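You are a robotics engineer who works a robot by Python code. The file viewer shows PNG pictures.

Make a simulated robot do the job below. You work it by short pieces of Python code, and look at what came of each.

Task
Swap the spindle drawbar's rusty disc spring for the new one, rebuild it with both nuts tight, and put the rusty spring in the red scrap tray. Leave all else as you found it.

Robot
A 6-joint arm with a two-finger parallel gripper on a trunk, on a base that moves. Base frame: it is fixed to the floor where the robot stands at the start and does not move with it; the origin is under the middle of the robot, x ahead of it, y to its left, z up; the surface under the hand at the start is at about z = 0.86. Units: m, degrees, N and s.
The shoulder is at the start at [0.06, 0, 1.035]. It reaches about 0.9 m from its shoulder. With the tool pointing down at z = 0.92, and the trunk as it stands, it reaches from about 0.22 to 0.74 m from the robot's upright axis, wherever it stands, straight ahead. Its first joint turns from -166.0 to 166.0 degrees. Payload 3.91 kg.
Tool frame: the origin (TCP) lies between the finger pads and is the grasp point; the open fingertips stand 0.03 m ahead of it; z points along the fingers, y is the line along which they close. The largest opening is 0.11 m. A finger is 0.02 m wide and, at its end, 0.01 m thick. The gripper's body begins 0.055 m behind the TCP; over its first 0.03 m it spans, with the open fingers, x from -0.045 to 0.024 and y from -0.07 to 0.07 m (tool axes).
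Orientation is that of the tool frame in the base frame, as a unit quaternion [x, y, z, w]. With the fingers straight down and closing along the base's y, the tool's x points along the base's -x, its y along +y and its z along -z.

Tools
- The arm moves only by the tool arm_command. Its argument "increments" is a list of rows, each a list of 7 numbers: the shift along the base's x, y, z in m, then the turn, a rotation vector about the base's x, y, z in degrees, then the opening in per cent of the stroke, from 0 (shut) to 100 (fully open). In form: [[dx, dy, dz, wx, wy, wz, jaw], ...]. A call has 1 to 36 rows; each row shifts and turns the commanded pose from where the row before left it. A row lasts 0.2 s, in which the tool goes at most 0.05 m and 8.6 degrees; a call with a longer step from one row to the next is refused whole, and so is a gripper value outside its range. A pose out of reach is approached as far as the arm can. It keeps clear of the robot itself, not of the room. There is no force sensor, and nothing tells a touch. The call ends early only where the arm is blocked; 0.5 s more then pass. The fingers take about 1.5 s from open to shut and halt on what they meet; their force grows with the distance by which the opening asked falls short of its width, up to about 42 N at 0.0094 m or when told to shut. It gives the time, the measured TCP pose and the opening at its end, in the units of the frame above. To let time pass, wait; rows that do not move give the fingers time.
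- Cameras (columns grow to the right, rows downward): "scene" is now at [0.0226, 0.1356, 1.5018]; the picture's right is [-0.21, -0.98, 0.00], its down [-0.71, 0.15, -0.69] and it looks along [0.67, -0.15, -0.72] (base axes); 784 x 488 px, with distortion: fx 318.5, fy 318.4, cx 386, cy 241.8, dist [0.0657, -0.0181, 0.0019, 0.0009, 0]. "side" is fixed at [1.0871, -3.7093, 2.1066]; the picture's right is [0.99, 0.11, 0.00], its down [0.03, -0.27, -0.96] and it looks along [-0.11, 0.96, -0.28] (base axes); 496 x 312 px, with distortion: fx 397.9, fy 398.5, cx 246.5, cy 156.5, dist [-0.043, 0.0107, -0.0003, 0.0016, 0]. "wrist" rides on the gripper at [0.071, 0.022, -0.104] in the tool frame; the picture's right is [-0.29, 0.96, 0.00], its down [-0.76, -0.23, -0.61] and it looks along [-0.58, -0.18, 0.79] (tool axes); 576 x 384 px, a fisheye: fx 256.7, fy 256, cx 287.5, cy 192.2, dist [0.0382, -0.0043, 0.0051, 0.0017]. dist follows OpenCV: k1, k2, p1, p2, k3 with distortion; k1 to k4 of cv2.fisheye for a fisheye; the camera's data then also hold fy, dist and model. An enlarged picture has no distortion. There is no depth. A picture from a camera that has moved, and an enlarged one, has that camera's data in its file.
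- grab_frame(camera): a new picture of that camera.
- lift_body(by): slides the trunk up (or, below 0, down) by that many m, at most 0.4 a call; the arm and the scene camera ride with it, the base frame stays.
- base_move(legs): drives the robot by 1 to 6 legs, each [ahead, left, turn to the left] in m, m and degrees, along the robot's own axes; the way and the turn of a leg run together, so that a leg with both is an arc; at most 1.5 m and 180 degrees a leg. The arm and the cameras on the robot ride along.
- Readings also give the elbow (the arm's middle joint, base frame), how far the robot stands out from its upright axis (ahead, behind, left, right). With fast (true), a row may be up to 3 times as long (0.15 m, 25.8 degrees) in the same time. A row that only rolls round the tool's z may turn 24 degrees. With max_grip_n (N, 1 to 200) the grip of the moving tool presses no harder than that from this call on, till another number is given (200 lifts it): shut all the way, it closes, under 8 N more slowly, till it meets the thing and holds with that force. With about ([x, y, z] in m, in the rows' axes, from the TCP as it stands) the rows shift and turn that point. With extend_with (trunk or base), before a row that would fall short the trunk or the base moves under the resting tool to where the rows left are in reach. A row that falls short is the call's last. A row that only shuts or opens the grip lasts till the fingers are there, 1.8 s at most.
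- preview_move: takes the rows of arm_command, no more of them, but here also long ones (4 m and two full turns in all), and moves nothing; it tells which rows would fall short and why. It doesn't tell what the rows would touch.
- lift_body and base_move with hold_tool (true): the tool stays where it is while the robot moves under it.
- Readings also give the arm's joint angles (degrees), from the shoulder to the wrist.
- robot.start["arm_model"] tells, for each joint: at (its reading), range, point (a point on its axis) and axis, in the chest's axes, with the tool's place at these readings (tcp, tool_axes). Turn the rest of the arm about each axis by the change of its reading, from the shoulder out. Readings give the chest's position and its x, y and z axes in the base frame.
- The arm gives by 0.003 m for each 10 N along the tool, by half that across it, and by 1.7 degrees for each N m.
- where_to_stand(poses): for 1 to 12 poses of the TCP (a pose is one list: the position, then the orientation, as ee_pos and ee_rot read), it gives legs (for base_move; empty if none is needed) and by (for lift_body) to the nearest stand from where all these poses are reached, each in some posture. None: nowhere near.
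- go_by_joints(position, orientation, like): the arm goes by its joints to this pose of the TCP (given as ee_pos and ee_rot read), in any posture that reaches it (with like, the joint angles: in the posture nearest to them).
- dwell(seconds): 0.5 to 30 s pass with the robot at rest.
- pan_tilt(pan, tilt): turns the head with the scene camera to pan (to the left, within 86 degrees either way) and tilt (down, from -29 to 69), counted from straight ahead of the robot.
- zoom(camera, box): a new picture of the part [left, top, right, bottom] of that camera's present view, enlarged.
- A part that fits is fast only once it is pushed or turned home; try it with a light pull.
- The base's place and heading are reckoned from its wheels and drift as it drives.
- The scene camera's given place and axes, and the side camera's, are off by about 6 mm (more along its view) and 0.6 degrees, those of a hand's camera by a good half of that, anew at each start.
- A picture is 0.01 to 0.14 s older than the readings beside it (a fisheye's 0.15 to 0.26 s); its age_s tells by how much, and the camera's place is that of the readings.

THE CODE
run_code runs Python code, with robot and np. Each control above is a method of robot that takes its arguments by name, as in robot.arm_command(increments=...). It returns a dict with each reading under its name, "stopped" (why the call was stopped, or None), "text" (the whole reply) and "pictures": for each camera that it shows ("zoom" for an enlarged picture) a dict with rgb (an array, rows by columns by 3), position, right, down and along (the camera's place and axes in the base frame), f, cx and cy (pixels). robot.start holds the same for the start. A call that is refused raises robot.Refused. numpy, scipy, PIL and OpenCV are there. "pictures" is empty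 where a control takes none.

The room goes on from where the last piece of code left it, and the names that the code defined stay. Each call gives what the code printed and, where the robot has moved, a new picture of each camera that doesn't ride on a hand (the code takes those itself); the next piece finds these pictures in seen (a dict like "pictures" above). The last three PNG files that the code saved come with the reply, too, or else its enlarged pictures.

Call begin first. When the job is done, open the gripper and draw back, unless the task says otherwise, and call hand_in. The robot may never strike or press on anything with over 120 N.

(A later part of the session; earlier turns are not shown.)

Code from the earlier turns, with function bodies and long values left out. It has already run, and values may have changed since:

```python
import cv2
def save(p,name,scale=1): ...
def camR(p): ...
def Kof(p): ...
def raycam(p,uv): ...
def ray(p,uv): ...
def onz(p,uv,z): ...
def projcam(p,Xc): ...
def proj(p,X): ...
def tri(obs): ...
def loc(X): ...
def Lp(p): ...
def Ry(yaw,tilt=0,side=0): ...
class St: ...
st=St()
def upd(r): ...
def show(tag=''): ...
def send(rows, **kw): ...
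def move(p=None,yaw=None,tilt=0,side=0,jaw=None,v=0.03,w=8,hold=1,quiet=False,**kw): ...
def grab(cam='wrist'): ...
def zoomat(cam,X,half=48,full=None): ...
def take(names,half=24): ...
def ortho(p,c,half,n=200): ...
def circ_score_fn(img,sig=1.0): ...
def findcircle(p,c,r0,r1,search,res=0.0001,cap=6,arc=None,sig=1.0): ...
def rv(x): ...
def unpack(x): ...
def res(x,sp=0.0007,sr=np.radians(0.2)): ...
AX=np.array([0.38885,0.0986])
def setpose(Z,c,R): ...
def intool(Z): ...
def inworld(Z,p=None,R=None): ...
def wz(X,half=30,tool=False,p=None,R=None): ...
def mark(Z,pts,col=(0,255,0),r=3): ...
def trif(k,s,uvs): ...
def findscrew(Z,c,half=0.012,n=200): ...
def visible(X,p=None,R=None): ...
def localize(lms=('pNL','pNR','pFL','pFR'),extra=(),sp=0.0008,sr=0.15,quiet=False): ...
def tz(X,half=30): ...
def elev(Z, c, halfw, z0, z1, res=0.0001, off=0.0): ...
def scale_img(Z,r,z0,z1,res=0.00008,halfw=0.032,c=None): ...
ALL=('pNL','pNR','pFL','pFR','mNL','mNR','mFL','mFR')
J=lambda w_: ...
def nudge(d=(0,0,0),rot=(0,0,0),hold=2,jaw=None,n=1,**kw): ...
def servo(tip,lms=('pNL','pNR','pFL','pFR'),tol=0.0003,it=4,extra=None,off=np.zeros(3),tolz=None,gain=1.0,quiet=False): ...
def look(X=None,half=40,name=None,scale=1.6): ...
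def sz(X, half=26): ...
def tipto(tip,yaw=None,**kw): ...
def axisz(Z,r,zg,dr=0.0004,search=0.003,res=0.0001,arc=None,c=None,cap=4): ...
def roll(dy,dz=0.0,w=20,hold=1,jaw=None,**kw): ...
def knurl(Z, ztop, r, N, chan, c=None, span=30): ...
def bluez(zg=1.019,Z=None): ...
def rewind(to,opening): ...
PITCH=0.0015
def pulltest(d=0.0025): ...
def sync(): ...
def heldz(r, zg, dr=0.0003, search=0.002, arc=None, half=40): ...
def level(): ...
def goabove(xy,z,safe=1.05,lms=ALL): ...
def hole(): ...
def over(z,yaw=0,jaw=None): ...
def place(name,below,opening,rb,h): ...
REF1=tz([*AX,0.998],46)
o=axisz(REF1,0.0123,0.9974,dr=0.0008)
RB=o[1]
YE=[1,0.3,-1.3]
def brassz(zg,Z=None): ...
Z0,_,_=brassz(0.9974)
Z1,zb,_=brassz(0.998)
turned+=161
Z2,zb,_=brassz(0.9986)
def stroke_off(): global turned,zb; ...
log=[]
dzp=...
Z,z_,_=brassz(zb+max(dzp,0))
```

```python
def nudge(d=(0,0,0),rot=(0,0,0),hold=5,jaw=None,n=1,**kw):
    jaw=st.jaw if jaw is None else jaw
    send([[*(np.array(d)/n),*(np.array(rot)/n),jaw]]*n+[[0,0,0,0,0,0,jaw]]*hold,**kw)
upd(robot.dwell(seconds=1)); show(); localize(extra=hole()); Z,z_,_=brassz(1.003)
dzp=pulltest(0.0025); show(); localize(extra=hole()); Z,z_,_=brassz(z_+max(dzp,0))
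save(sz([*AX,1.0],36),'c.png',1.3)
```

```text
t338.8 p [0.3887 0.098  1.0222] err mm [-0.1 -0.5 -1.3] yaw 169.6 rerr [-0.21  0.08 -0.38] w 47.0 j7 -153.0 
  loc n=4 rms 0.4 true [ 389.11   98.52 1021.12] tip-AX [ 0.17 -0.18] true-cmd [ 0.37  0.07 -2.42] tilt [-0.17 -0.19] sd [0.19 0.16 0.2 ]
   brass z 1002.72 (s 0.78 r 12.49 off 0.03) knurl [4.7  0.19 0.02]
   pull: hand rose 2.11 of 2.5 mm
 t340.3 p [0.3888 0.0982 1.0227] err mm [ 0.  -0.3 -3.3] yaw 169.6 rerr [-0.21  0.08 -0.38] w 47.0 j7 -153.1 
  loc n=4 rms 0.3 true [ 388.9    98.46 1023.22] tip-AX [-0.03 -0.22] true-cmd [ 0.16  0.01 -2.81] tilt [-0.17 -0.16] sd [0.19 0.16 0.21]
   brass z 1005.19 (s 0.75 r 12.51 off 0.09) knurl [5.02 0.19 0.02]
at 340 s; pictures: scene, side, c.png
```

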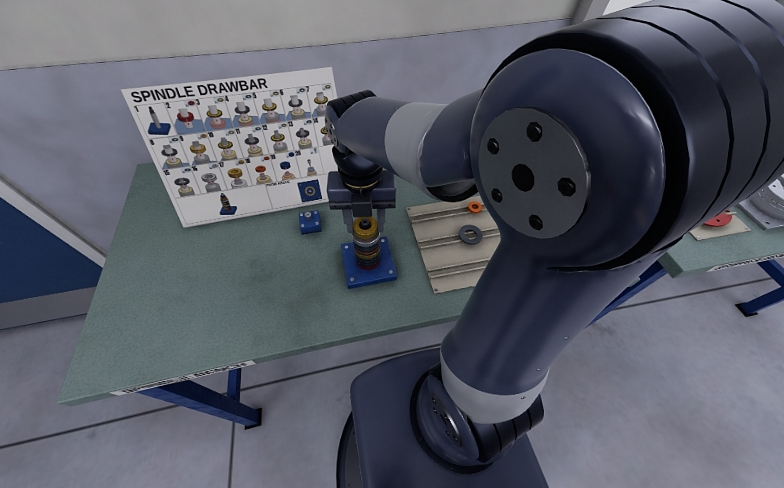

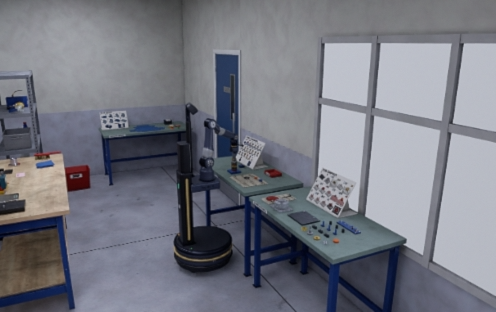

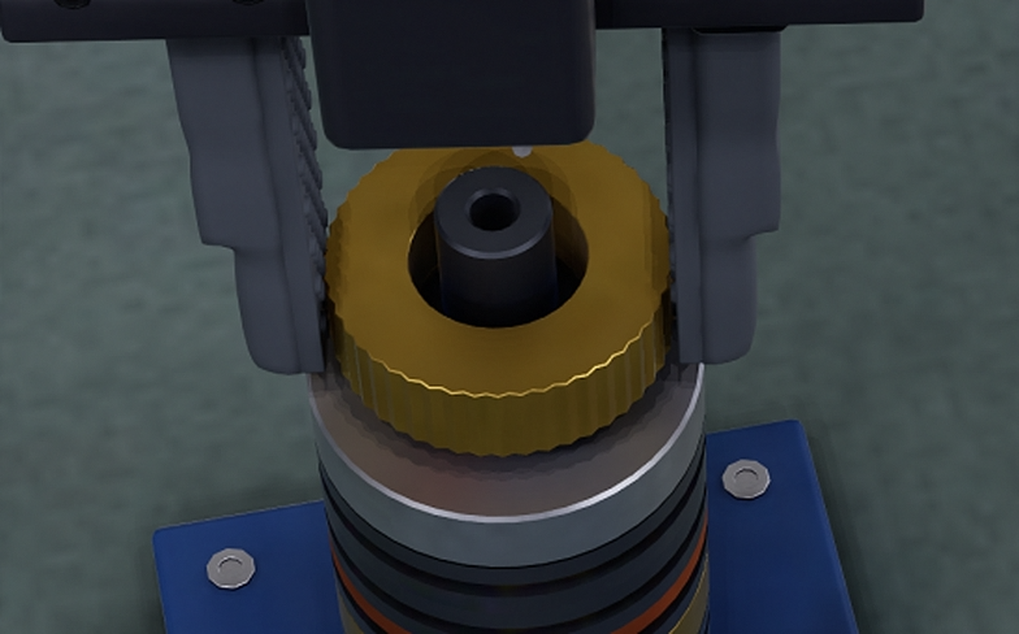

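```python
sync()
nudge([0,0,0.008],n=4); localize(extra=hole()); 
nudge([0,0,0.045],n=8); localize(); show()
roll(-170,hold=4); localize(); sync(); show()
C,r_,s_,X,X2,Z=heldz(0.0125,0.018,half=48); print(C*1e3,r_,s_,X*1e3,X2*1e3)
save(Z['rgb'][::-1,::-1],'b.png',1.2)
save(sz([*AX,1.01],44),'c.png',1.3)
place('brass',0.002,0.062,0.0125,0.0139)
```

```text
loc n=4 rms 0.4 true [ 388.65   98.9  1032.05] tip-AX [-0.27  0.18] true-cmd [-0.26  0.44  0.83] tilt [-0.12 -0.23] sd [0.19 0.17 0.22]
  loc n=3 rms 0.1 true [ 388.48   98.89 1076.62] tip-AX [-0.41  0.17] true-cmd [-0.43  0.43  0.4 ] tilt [-0.07 -0.23] sd [0.4  0.42 0.25]
 t344.9 p [0.3885 0.0991 1.0766] err mm [-0.4  0.7  0.4] yaw 169.6 rerr [-0.21  0.08 -0.38] w 47.0 j7 -153.0 
  loc n=3 rms 0.3 true [ 387.81   99.6  1077.1 ] tip-AX [-1.18  0.93] true-cmd [-1.09  1.13  0.88] tilt [-0.27 -0.12] sd [0.4  0.43 0.26]
 t347.8 p [0.3875 0.0994 1.0767] err mm [-0.3 -0.2 -0.4] yaw -0.1 rerr [-0.16  0.28 -0.12] w 47.0 j7 16.9 
[ 0.1365 -0.056  18.    ] 0.012253275432533635 0.733857138150148 [ 0.3003  0.     17.7265] [-1.4216 -0.5884 20.6014]
  loc n=3 rms 0.5 true [486.28 -91.7  926.43] tip-AX [  97.17 -190.28] true-cmd [-2.72 -1.7  -3.57] tilt [-0.5   0.03] sd [0.18 0.35 0.24]
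  loc n=3 rms 0.4 true [490.78 -89.13 912.14] tip-AX [ 101.69 -187.73] true-cmd [1.78 0.87 3.44] tilt [-0.47 -0.01] sd [0.15 0.33 0.23]
  loc n=3 rms 0.4 true [489.91 -90.12 906.65] tip-AX [ 100.89 -188.69] true-cmd [1.83 0.4  4.39] tilt [-0.33  0.05] sd [0.14 0.33 0.23]
  loc n=3 rms 0.5 true [491.14 -89.68 903.59] tip-AX [ 102.11 -188.24] true-cmd [3.06 0.84 4.89] tilt [-0.35  0.09] sd [0.14 0.33 0.23]
open t356.8 p [ 0.4905 -0.0896  0.9016] err mm [2.4 0.9 2.9] yaw -0.1 rerr [-0.13  0.39 -0.12] w 61.9 j7 -11.6 
  loc n=3 rms 0.4 true [490.5  -89.53 955.45] tip-AX [ 101.44 -188.14] true-cmd [2.42 0.99 6.74] tilt [-0.4  -0.02] sd [0.23 0.37 0.27]
placed brass [ 0.4907 -0.0896  0.8856] 0.012267847062586967 0.7809973066005028
at 359 s; pictures: scene, side, b.png, c.png, a.png
```

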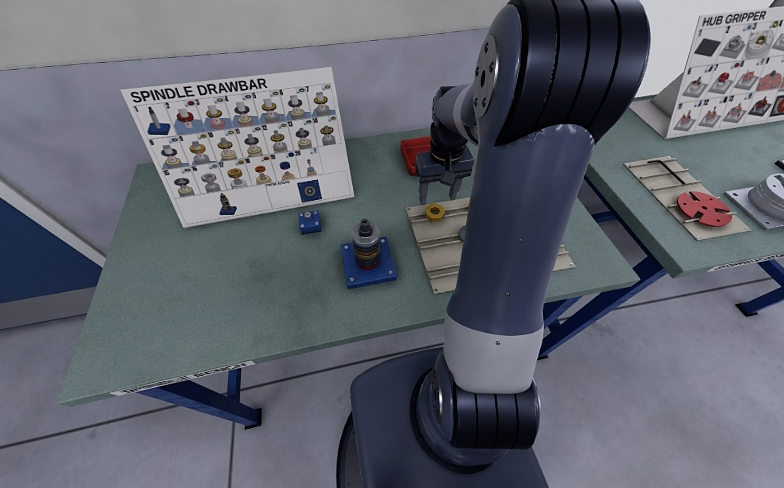

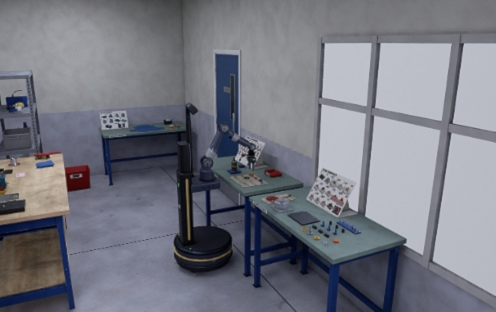

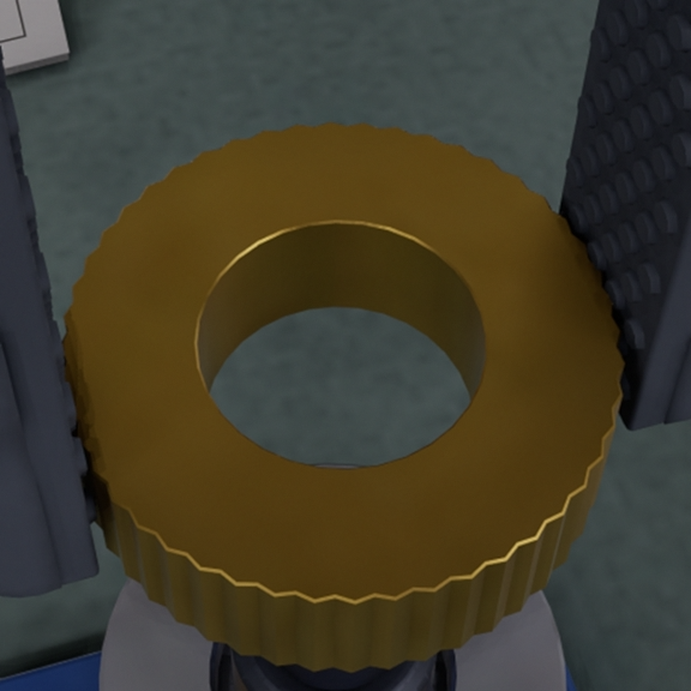

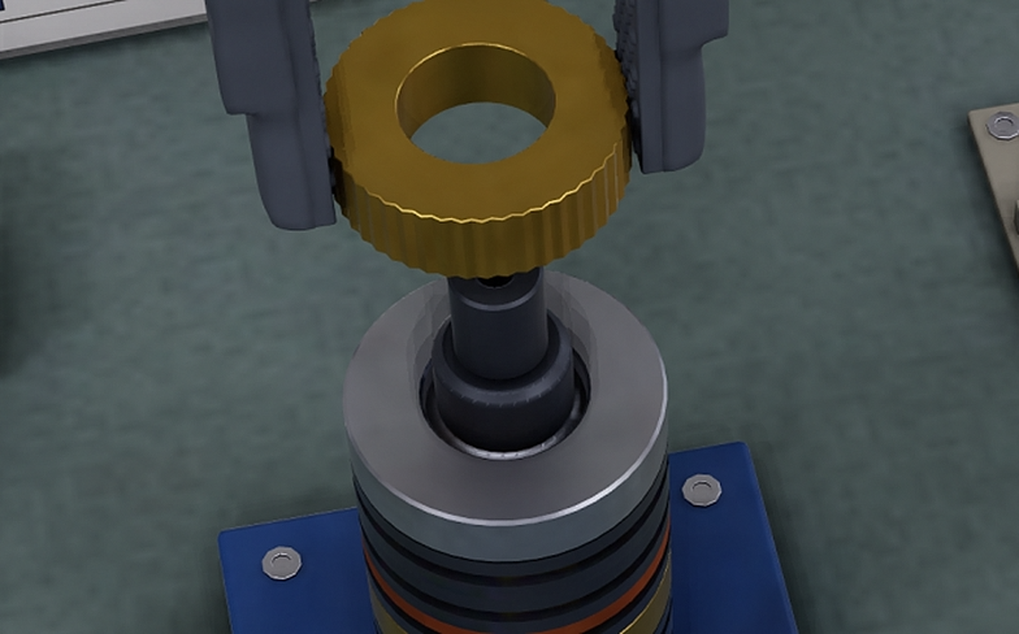

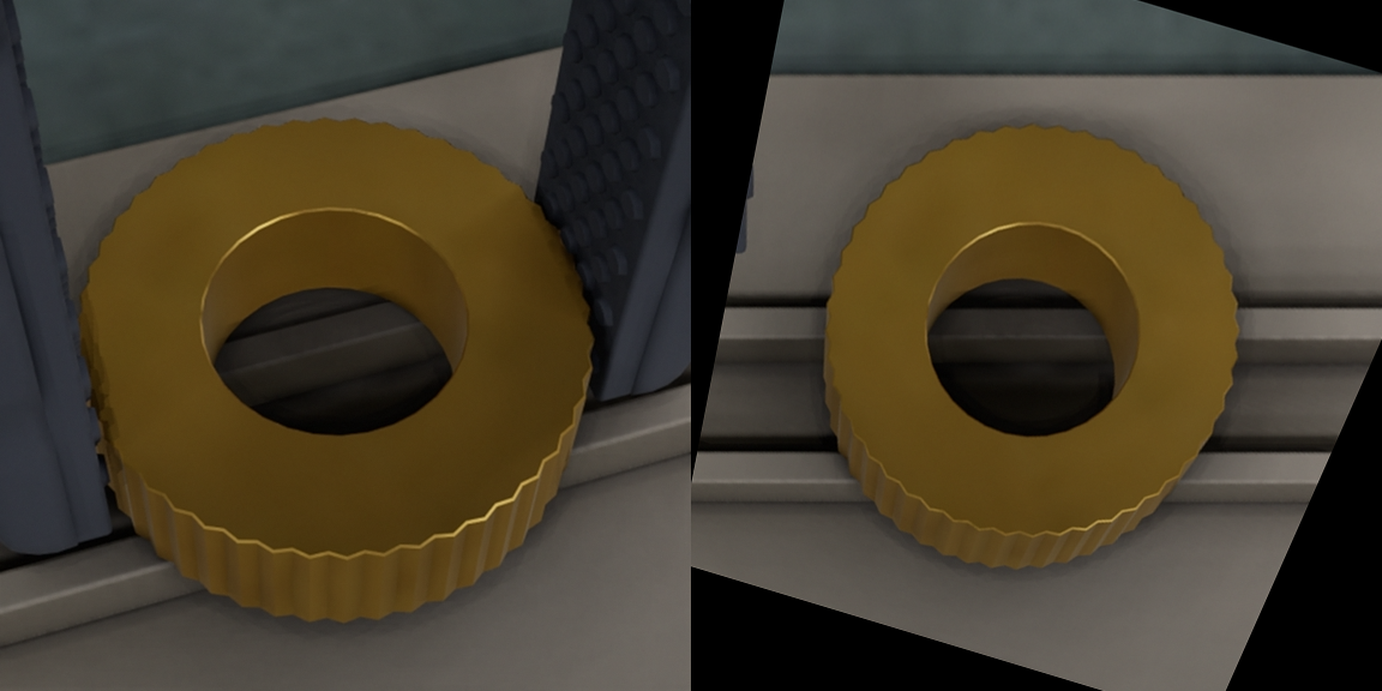

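```python
def goabove(xy,z,safe=1.05,lms=ALL):
    if st.cp[2]-0.03<safe-0.002 and np.linalg.norm(st.cp[:2]-np.array(xy))>0.01 and (st.cp[1]>0.0 or xy[1]>0.0): tipto([*st.cp[:2],safe],quiet=True,hold=0)
    if st.cp[1]>0.0 or xy[1]>0.0: tipto([*xy,safe],quiet=True,hold=0)
    else: tipto([*xy,max(z,st.cp[2]-0.03)],quiet=True,hold=0)
    tipto([*xy,z],hold=6,quiet=True,v=0.02); localize(lms); sync()
def over(z,yaw=0,jaw=None):
    if jaw is not None: st.jaw=jaw
    if np.linalg.norm(st.cp[:2]-AX)>0.01:
        tipto([*st.cp[:2],1.05],quiet=True,hold=1); tipto([*AX,1.05],yaw,quiet=True,hold=1,v=0.025)
    tipto([*AX,z],yaw,quiet=True,hold=6,v=0.015)
    localize(extra=hole()); sync()
def dolevel(th=0.2):
    e=level()
    if np.abs(e[:2]).max()>th:
        cR=st.cR.copy(); nudge(rot=[e[0],e[1],0]); st.cR=Ry(st.cyaw); print('   levelled by',np.round(e,2))
over(1.02,jaw=J(0.07)); dolevel(); localize(extra=hole()); sync()
REF2=tz([*AX,0.99],50)
o=axisz(REF2,0.0143,0.9836,dr=0.0006,res=0.00012); print('collar bore',o[:4])
tipto([*AX,0.9765],v=0.01,hold=5)
servo([*AX,0.9738],tol=0.0005,tolz=0.0006,gain=0.8,extra=hole,it=6); sync()
nudge(jaw=0,hold=3,max_grip_n=30); show('grip'); localize(extra=hole()); sync(); tipg=st.tip[2]
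Za=look([*AX,0.985],56)
nudge([0,0,0.006],n=3); localize(extra=hole()); show()
Zb=look([*AX,0.985],56)
save(np.hstack([z['rgb'][::-1,::-1] for z in (REF2,Za,Zb)]),'a.png')
save(sz([*AX,0.98],40),'c.png',1.3)
```

```text
loc n=4 rms 0.4 true [ 389.23   98.46 1048.09] tip-AX [ 0.27 -0.01] true-cmd [ 0.38 -0.14 -1.91] tilt [-0.21  0.26] sd [0.22 0.18 0.23]
   levelled by [-0.25 -0.21  0.2 ]
  loc n=4 rms 0.3 true [ 389.92   98.72 1047.64] tip-AX [1.1 0. ] true-cmd [ 0.7   0.26 -0.45] tilt [ 0.05 -0.23] sd [0.2  0.17 0.22]
collar bore (np.float64(0.9827982099220057), np.float64(0.01478009612065917), np.float64(1.3511172879214562e-05), np.float64(0.6816395162186495))
 t367.6 p [0.3883 0.098  1.0068] err mm [-0.5 -0.6  0.3] yaw -0.1 rerr [-0.25 -0.05 -0.12] w 70.1 j7 16.9 
  servo n=3 err [ 0.46 -0.01 -2.86] tilt [ 0.04 -0.24]
  servo n=3 err [ 0.11 -0.66 -0.58] tilt [ 0.05 -0.25]
  servo n=3 err [ 1.04 -0.52  0.64] tilt [ 0.09 -0.27]
  servo n=3 err [-0.3   1.01 -0.05] tilt [ 0.06 -0.24]
  servo n=3 err [-0.55  0.37  0.21] tilt [ 0.09 -0.25]
  servo n=3 err [-0.56  0.37  0.21] tilt [ 0.09 -0.25]
  servo n=3 err [ 0.13 -0.42 -0.41] tilt [ 0.06 -0.26]
grip t377.0 p [0.3897 0.0985 1.0034] err mm [ 1.  -0.6 -0.8] yaw -0.1 rerr [-0.44  0.13 -0.12] w 55.5 j7 17.0 
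  loc n=3 rms 0.1 true [ 389.34   98.71 1003.57] tip-AX [ 0.42 -0.1 ] true-cmd [ 0.64 -0.45 -0.64] tilt [-0.12 -0.4 ] sd [0.23 0.14 0.29]
  loc n=3 rms 0.1 true [ 389.36   98.5  1009.22] tip-AX [ 0.46 -0.29] true-cmd [ 0.02 -0.2  -0.35] tilt [-0.1  -0.38] sd [0.23 0.15 0.29]
 t378.7 p [0.3897 0.0978 1.0093] err mm [ 0.4 -0.9 -0.3] yaw -0.1 rerr [-0.44  0.13 -0.12] w 55.5 j7 17.0
at 379 s; pictures: scene, side, a.png, c.png
```

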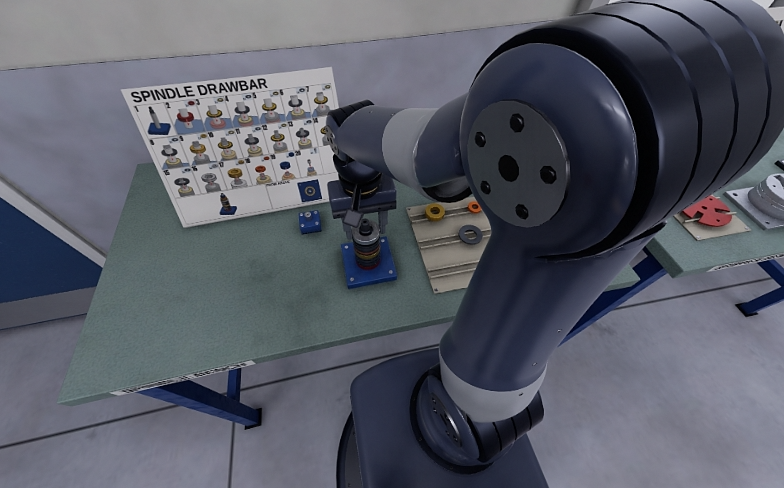

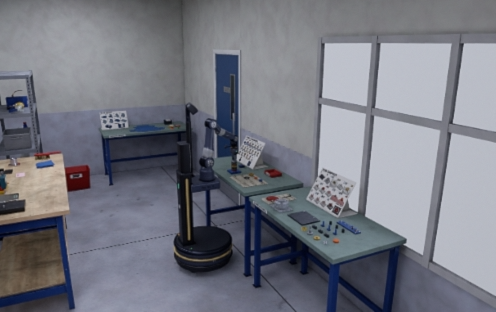

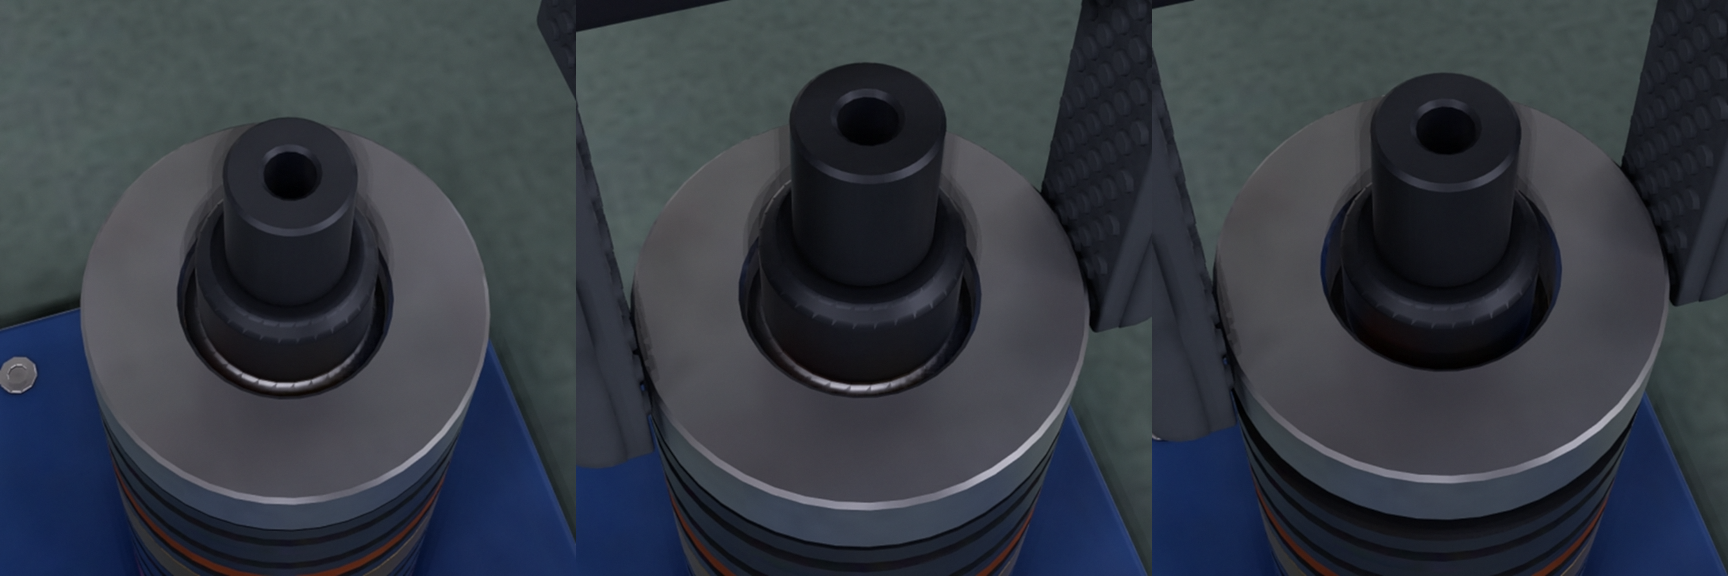

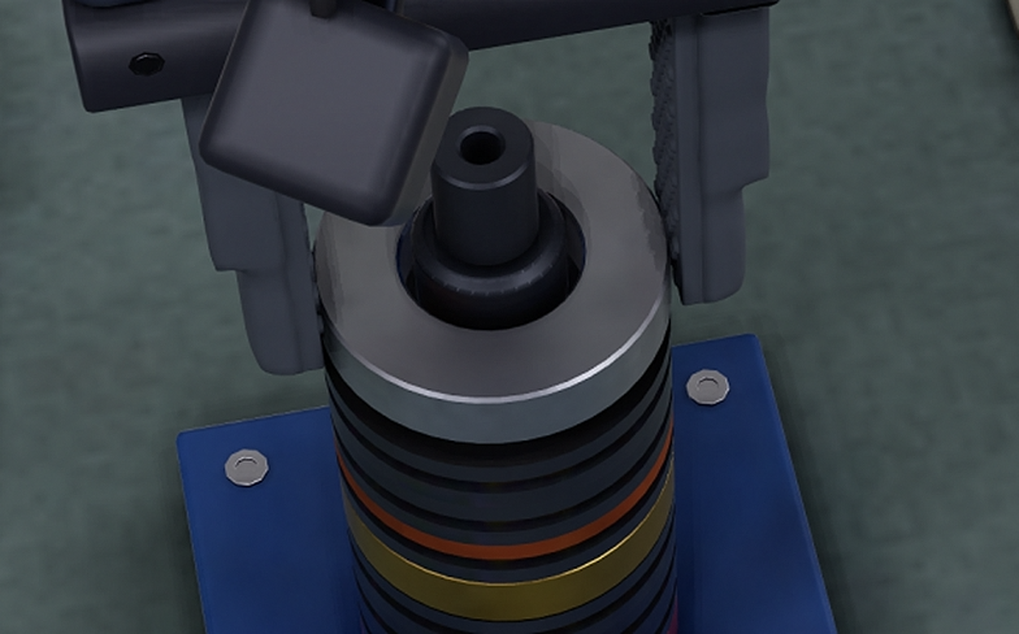

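```python
nudge([0,0,0.016],n=5,hold=0); nudge([0,0,0.05],n=6); localize(); sync()
C,r_,s_,X,X2,Z=heldz(0.0145,0.020,dr=0.0005,half=54); print(C*1e3,r_,s_,X*1e3,X2*1e3)
save(Z['rgb'][::-1,::-1],'b.png',1.2)
save(sz([*AX,1.0],44),'c.png',1.3)
place('collar',tipg-0.9716,0.07,0.0145,0.012)
```

```text
loc n=3 rms 0.2 true [ 389.81   97.95 1076.43] tip-AX [ 0.9  -0.88] true-cmd [ 0.47 -0.75  0.87] tilt [-0.11 -0.45] sd [0.4  0.43 0.25]
[ 0.8056  0.2706 20.    ] 0.01405913723093091 0.6756601258967737 [ 0.0108  0.     21.3594] [-1.6    -0.5483 24.114 ]
  loc n=2 rms 0.2 true [ 407.93 -268.95  929.33] tip-AX [  19.08 -367.75] true-cmd [-1.07  1.05 -0.67] tilt [-0.   -0.38] sd [0.36 0.47 0.42]
  loc n=2 rms 0.2 true [ 407.81 -269.07  908.8 ] tip-AX [  18.91 -367.9 ] true-cmd [-1.19  0.93  0.13] tilt [-0.1  -0.43] sd [0.34 0.46 0.4 ]
  loc n=2 rms 0.1 true [ 408.67 -270.11  905.05] tip-AX [  19.78 -368.83] true-cmd [-1.07  0.31 -0.48] tilt [-0.09 -0.22] sd [0.34 0.45 0.39]
  loc n=2 rms 0.1 true [ 408.51 -270.2   903.8 ] tip-AX [  19.59 -368.88] true-cmd [-1.23  0.22  0.26] tilt [-0.14 -0.15] sd [0.33 0.45 0.39]
open t394.3 p [ 0.4089 -0.2692  0.9025] err mm [-0.8  1.2 -1. ] yaw -0.1 rerr [-0.16  0.28 -0.12] w 70.1 j7 -37.4 
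  loc n=3 rms 1.2 true [ 408.54 -270.25  952.94] tip-AX [  19.67 -369.07] true-cmd [-1.2   0.17 -0.6 ] tilt [-0.03 -0.42] sd [0.41 0.44 0.4 ]
placed collar [ 0.4087 -0.27    0.8837] 0.01418216050272986 0.7900049916933974
at 396 s; pictures: scene, side, b.png, c.png, a.png
```

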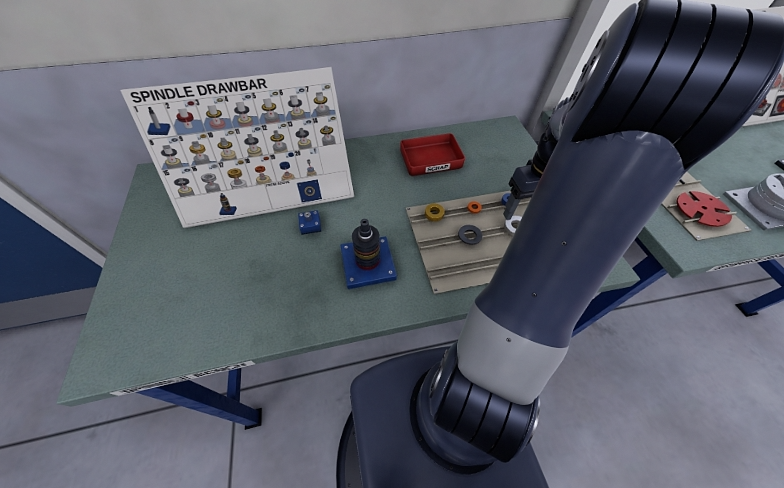

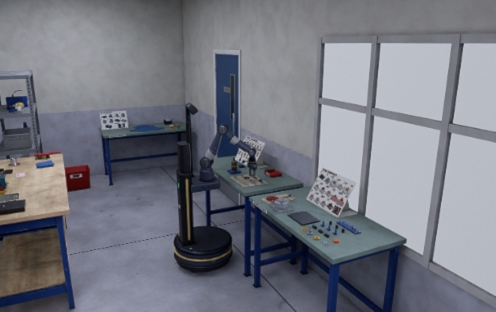

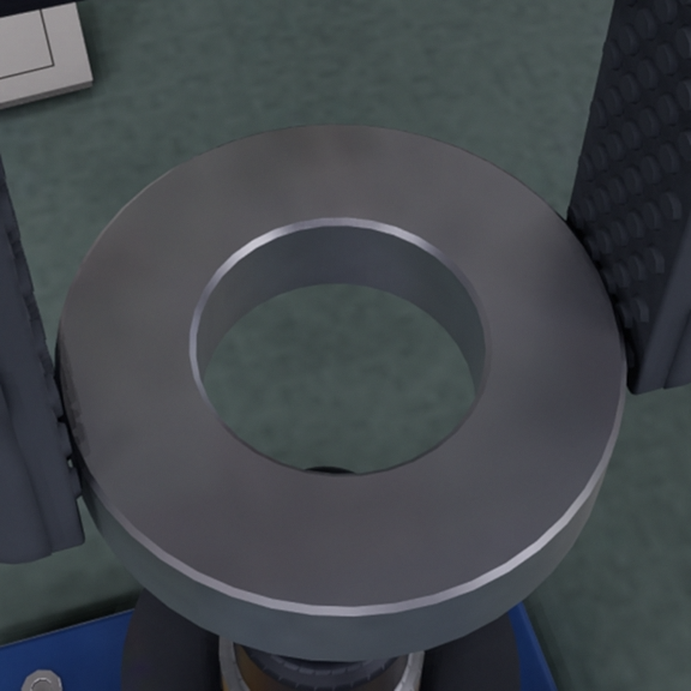

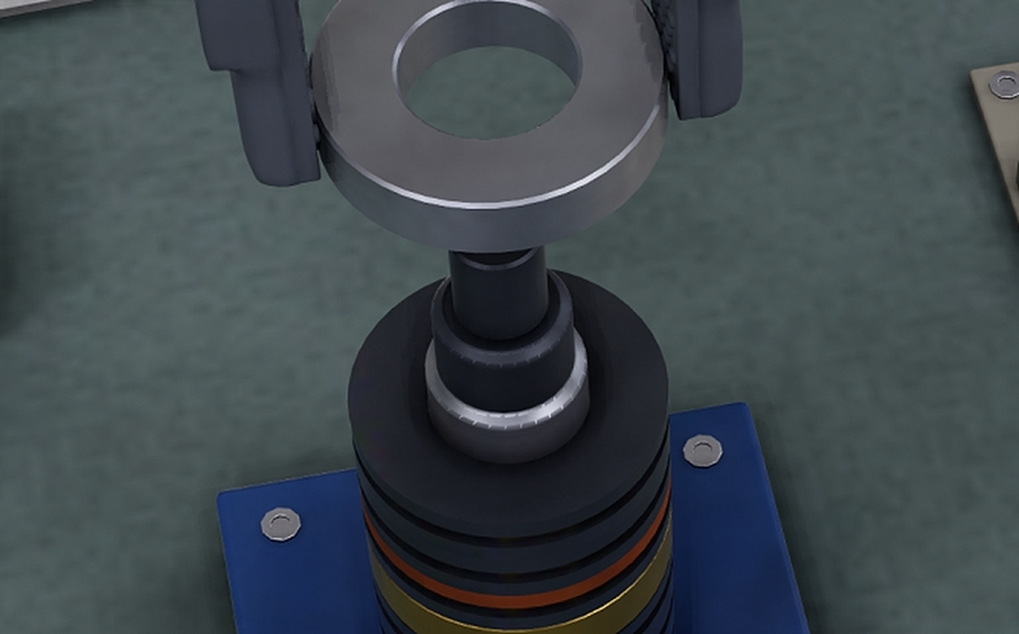

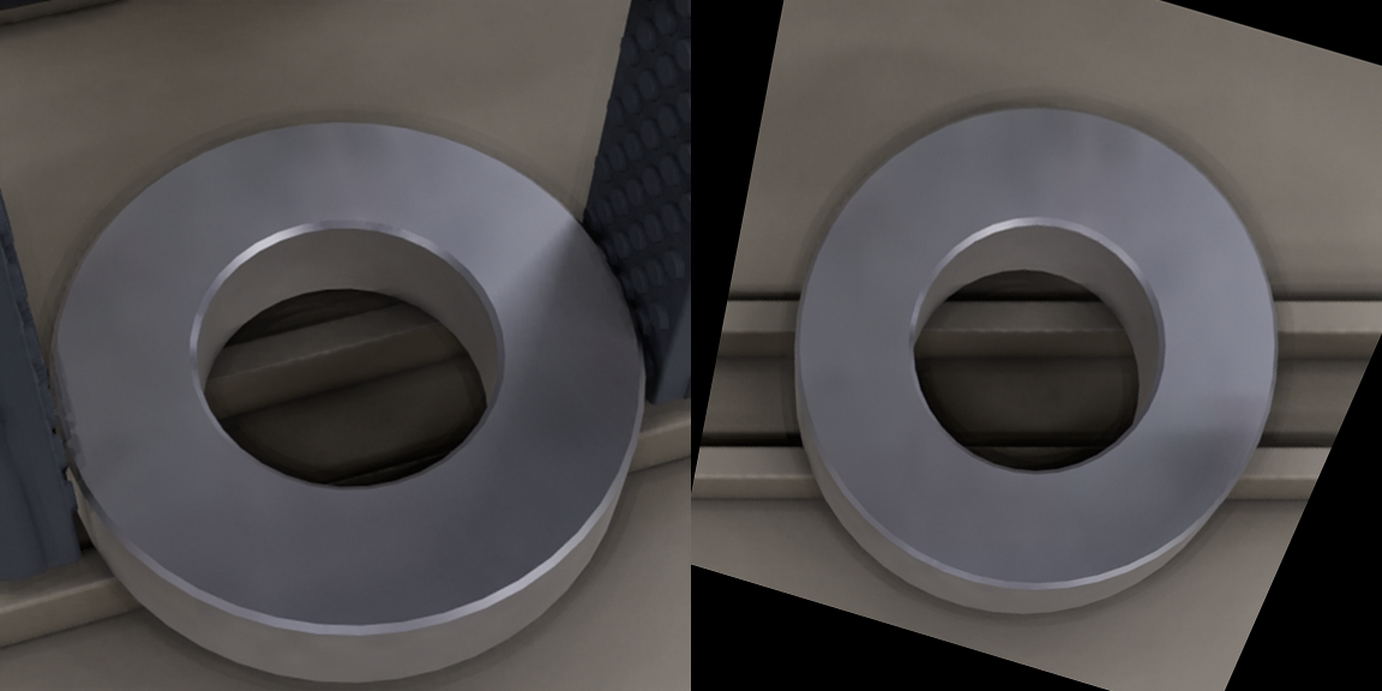

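```python
def hole2():
    return hole() if st.p[2]>0.985 else []
def grab_spring(tipz,tolz=0.0005,force=25,lift=0.005):
    over(1.02,jaw=J(0.069)); dolevel(0.3); localize(extra=hole(),quiet=True); sync()
    tipto([*AX,tipz+0.003],v=0.012,hold=5,quiet=True)
    servo([*AX,tipz],tol=0.0006,tolz=tolz,gain=0.8,extra=hole2,it=10); sync()
    Z0=look([*AX,tipz+0.01],58)
    nudge(jaw=0,hold=3,max_grip_n=force); show('grip'); localize(extra=hole2()); sync(); tipg=st.tip[2]
    Za=look([*AX,tipz+0.01],58)
    nudge([0,0,lift],n=3); localize(extra=hole2()); show()
    Zb=look([*AX,tipz+0.01],58)
    save(np.hstack([z['rgb'][::-1,::-1] for z in (Z0,Za,Zb)]),'a.png')
    save(sz([*AX,tipz+0.005],34),'c.png',1.4)
    return tipg
tipg=grab_spring(0.9658,0.0007)
```

```text
loc n=4 rms 0.2 true [ 391.26   97.89 1049.4 ] tip-AX [ 2.4  -0.76] true-cmd [ 2.41 -0.71 -0.6 ] tilt [-0.03 -0.1 ] sd [0.2  0.18 0.22]
  servo n=3 err [ 0.63 -1.23 -3.57] tilt [ 0.   -0.13]
  servo n=3 err [-0.32  0.34  0.03] tilt [-0.11 -0.1 ]
grip t408.6 p [0.3893 0.0986 0.9952] err mm [ 0.1  0.3 -0.6] yaw -0.1 rerr [-0.3   0.2  -0.12] w 54.9 j7 16.9 
  loc n=3 rms 0.2 true [389.22  98.89 996.13] tip-AX [0.27 0.15] true-cmd [-0.01  0.57  0.36] tilt [-0.18 -0.27] sd [0.23 0.14 0.29]
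  loc n=3 rms 0.1 true [ 388.53   98.67 1001.73] tip-AX [-0.32 -0.05] true-cmd [-0.69 -0.22  0.6 ] tilt [ 0.01 -0.22] sd [0.24 0.14 0.29]
 t410.3 p [0.3878 0.0983 1.0018] err mm [-1.4 -0.6  0.7] yaw -0.1 rerr [-0.22  0.06 -0.12] w 54.9 j7 16.9
at 410 s; pictures: scene, side, a.png, c.png
```

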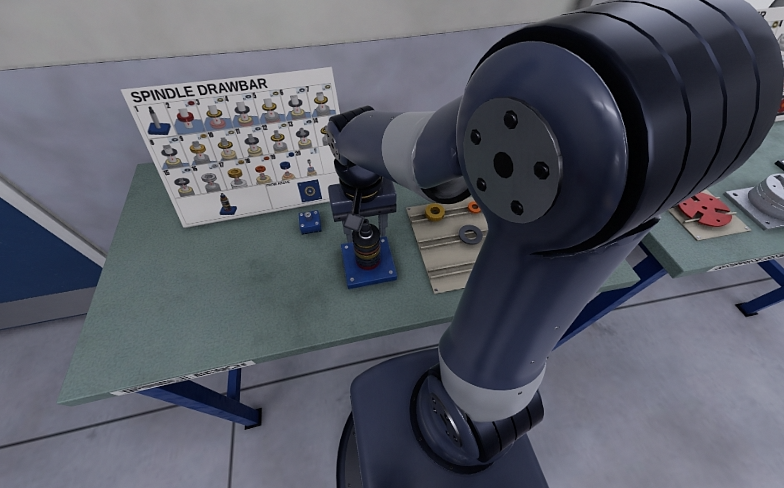

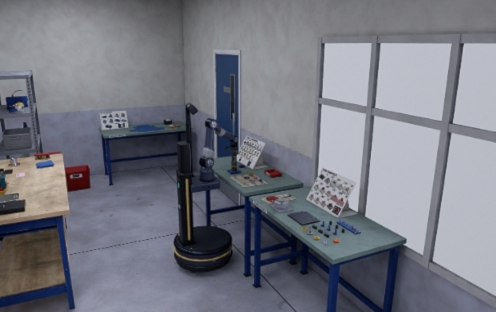

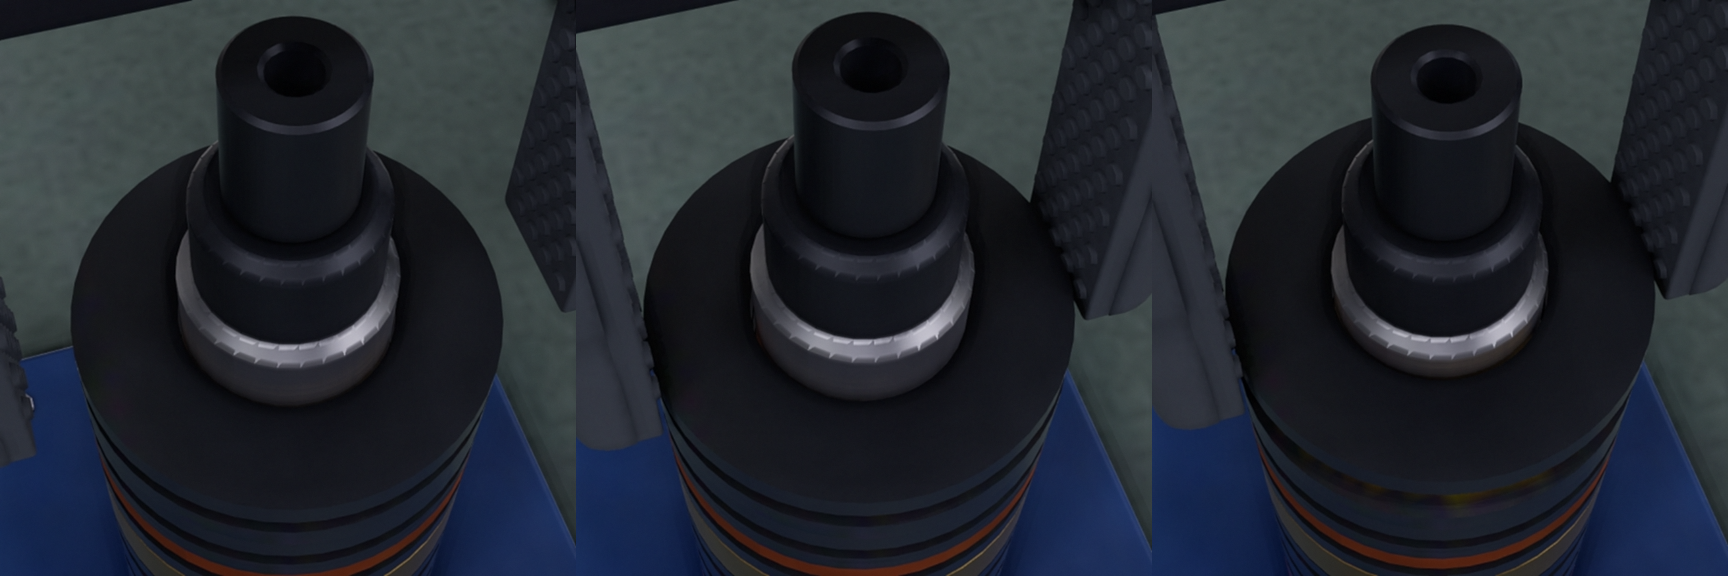

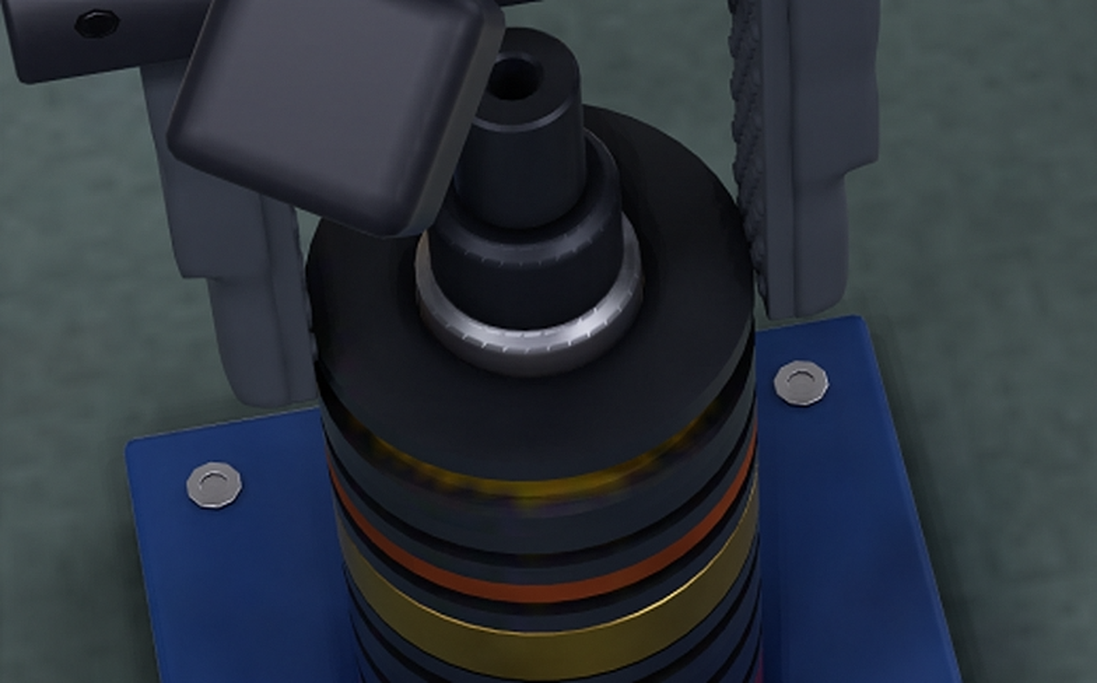

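```python
def liftoff(nm,tipg,ztop):
    n=int(np.ceil((0.997-st.tip[2])/0.003)); nudge([0,0,0.997-st.tip[2]],n=n,hold=0)
    nudge([0,0,0.053],n=6); localize(); sync()
    zt=0.030-(ztop-tipg)
    C,r_,s_,X,X2,Z=heldz(0.028,zt,dr=0.0004,half=56); print('held',C*1e3,r_,s_,'w',st.w)
    save(np.hstack([Z['rgb'][::-1,::-1],cv2.resize(sz([*AX,1.0],46)['rgb'],(925,576))]),'b.png')
liftoff('s15',tipg,0.9713)
place('s15',0.0006,0.069,0.01425,0.0045)
```

```text
loc n=3 rms 0.3 true [ 387.44   96.94 1079.91] tip-AX [-1.44 -1.77] true-cmd [-1.78 -1.94  0.51] tilt [-0.06 -0.21] sd [0.4  0.48 0.26]
held [ 0.2633  0.1196 24.8292] 0.027818758852610443 0.5947128966696129 w 0.0549
  loc n=2 rms 0.3 true [ 328.62 -277.55  929.89] tip-AX [ -60.33 -376.23] true-cmd [-0.38  2.45 -0.11] tilt [-0.19 -0.16] sd [0.3  0.48 0.55]
  loc n=2 rms 0.1 true [ 330.3  -279.45  905.94] tip-AX [ -58.66 -378.17] true-cmd [ 1.3   0.55 -1.36] tilt [-0.21 -0.24] sd [0.28 0.44 0.5 ]
  loc n=2 rms 0.2 true [ 329.45 -281.17  903.74] tip-AX [ -59.47 -379.83] true-cmd [ 1.16 -0.92 -1.92] tilt [-0.12 -0.11] sd [0.28 0.46 0.5 ]
  loc n=2 rms 0.3 true [ 328.86 -280.99  902.6 ] tip-AX [ -60.09 -379.68] true-cmd [ 0.57 -0.74 -1.02] tilt [-0.18 -0.16] sd [0.29 0.49 0.55]
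open t426.3 p [ 0.3292 -0.2826  0.9035] err mm [ 0.9 -2.4 -0.1] yaw -0.1 rerr [-0.3   0.2  -0.12] w 69.3 j7 -45.9 
  loc n=2 rms 0.3 true [ 328.43 -280.59  952.33] tip-AX [ -60.51 -379.29] true-cmd [ 0.14 -0.34 -1.28] tilt [-0.16 -0.18] sd [0.32 0.5  0.54]
placed s15 [ 0.328  -0.2805  0.8762] 0.014129904217079471 0.6506033761775856
at 428 s; pictures: scene, side, b.png, a.png
```

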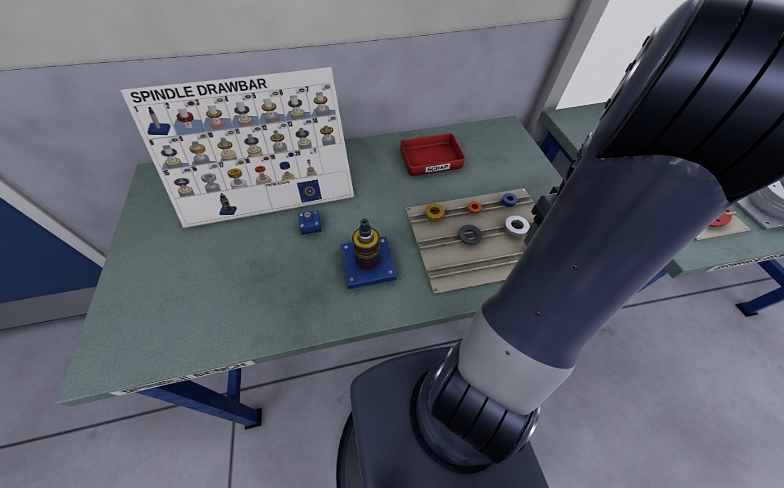

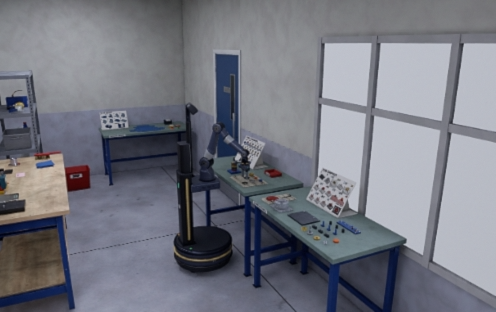

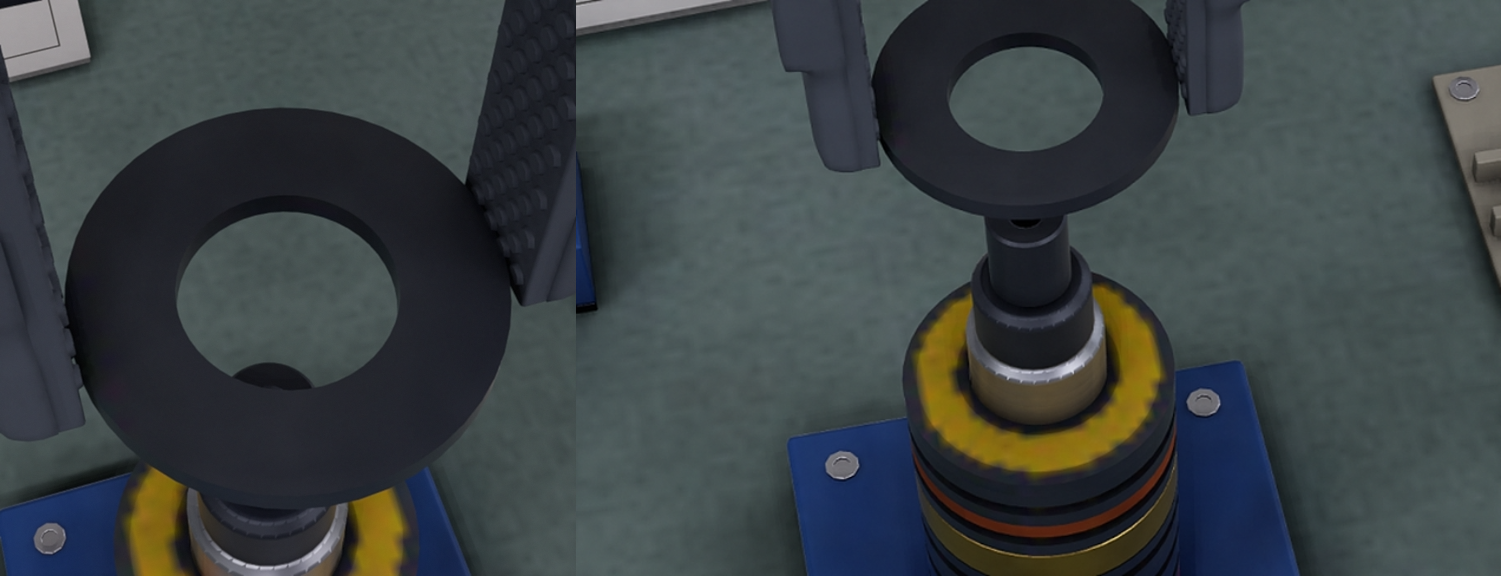

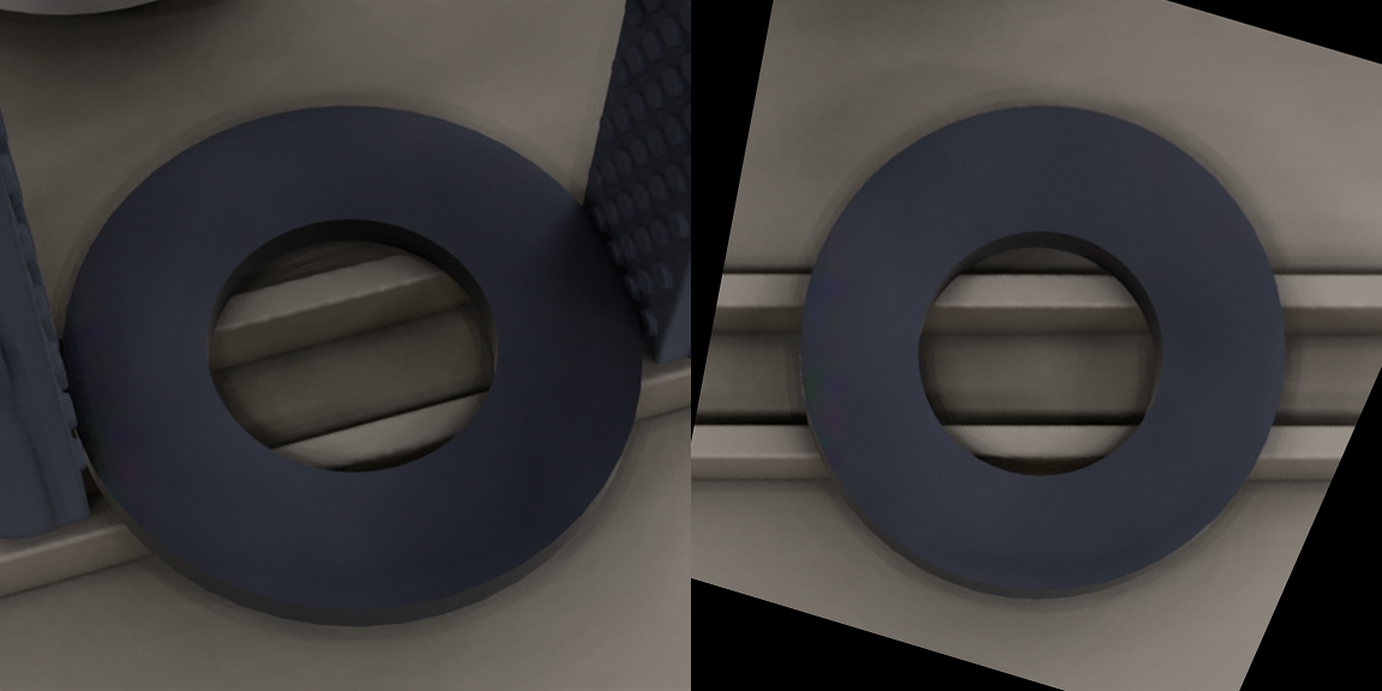

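```python
tipg=grab_spring(0.9608,0.00035)
```

```text
loc n=4 rms 0.4 true [ 390.82   97.39 1050.96] tip-AX [ 1.9  -1.33] true-cmd [ 1.97 -1.21  0.96] tilt [-0.12 -0.23] sd [0.21 0.18 0.24]
  servo n=3 err [ 0.81  0.27 -1.23] tilt [-0.08 -0.28]
   hole not used 0.578483684879618 0.0031921146139550034
  servo n=2 err [0.56 0.72 0.17] tilt [-0.18 -0.22]
  servo n=3 err [ 0.26  0.03 -0.41] tilt [-0.12 -0.26]
  servo n=3 err [ 0.07  0.4  -0.99] tilt [-0.16 -0.27]
  servo n=3 err [ 0.07  0.4  -0.99] tilt [-0.16 -0.27]
  servo n=3 err [-0.25 -0.19  0.32] tilt [-0.15 -0.26]
grip t445.8 p [0.3888 0.0991 0.9909] err mm [-0.4  0.2  0.4] yaw -0.1 rerr [-0.41  0.24 -0.12] w 54.8 j7 17.1 
  loc n=3 rms 0.1 true [388.96  99.04 990.89] tip-AX [-0.   0.2] true-cmd [-0.21  0.12  0.41] tilt [-0.22 -0.45] sd [0.22 0.13 0.27]
  loc n=3 rms 0.2 true [389.17  98.95 995.97] tip-AX [0.18 0.09] true-cmd [ 0.2  -0.09  0.08] tilt [-0.25 -0.49] sd [0.23 0.14 0.29]
 t447.5 p [0.389  0.098  0.9951] err mm [ 0.1 -1.  -0.8] yaw -0.1 rerr [-0.52  0.27 -0.12] w 54.8 j7 17.1
at 448 s; pictures: scene, side, a.png, c.png
```

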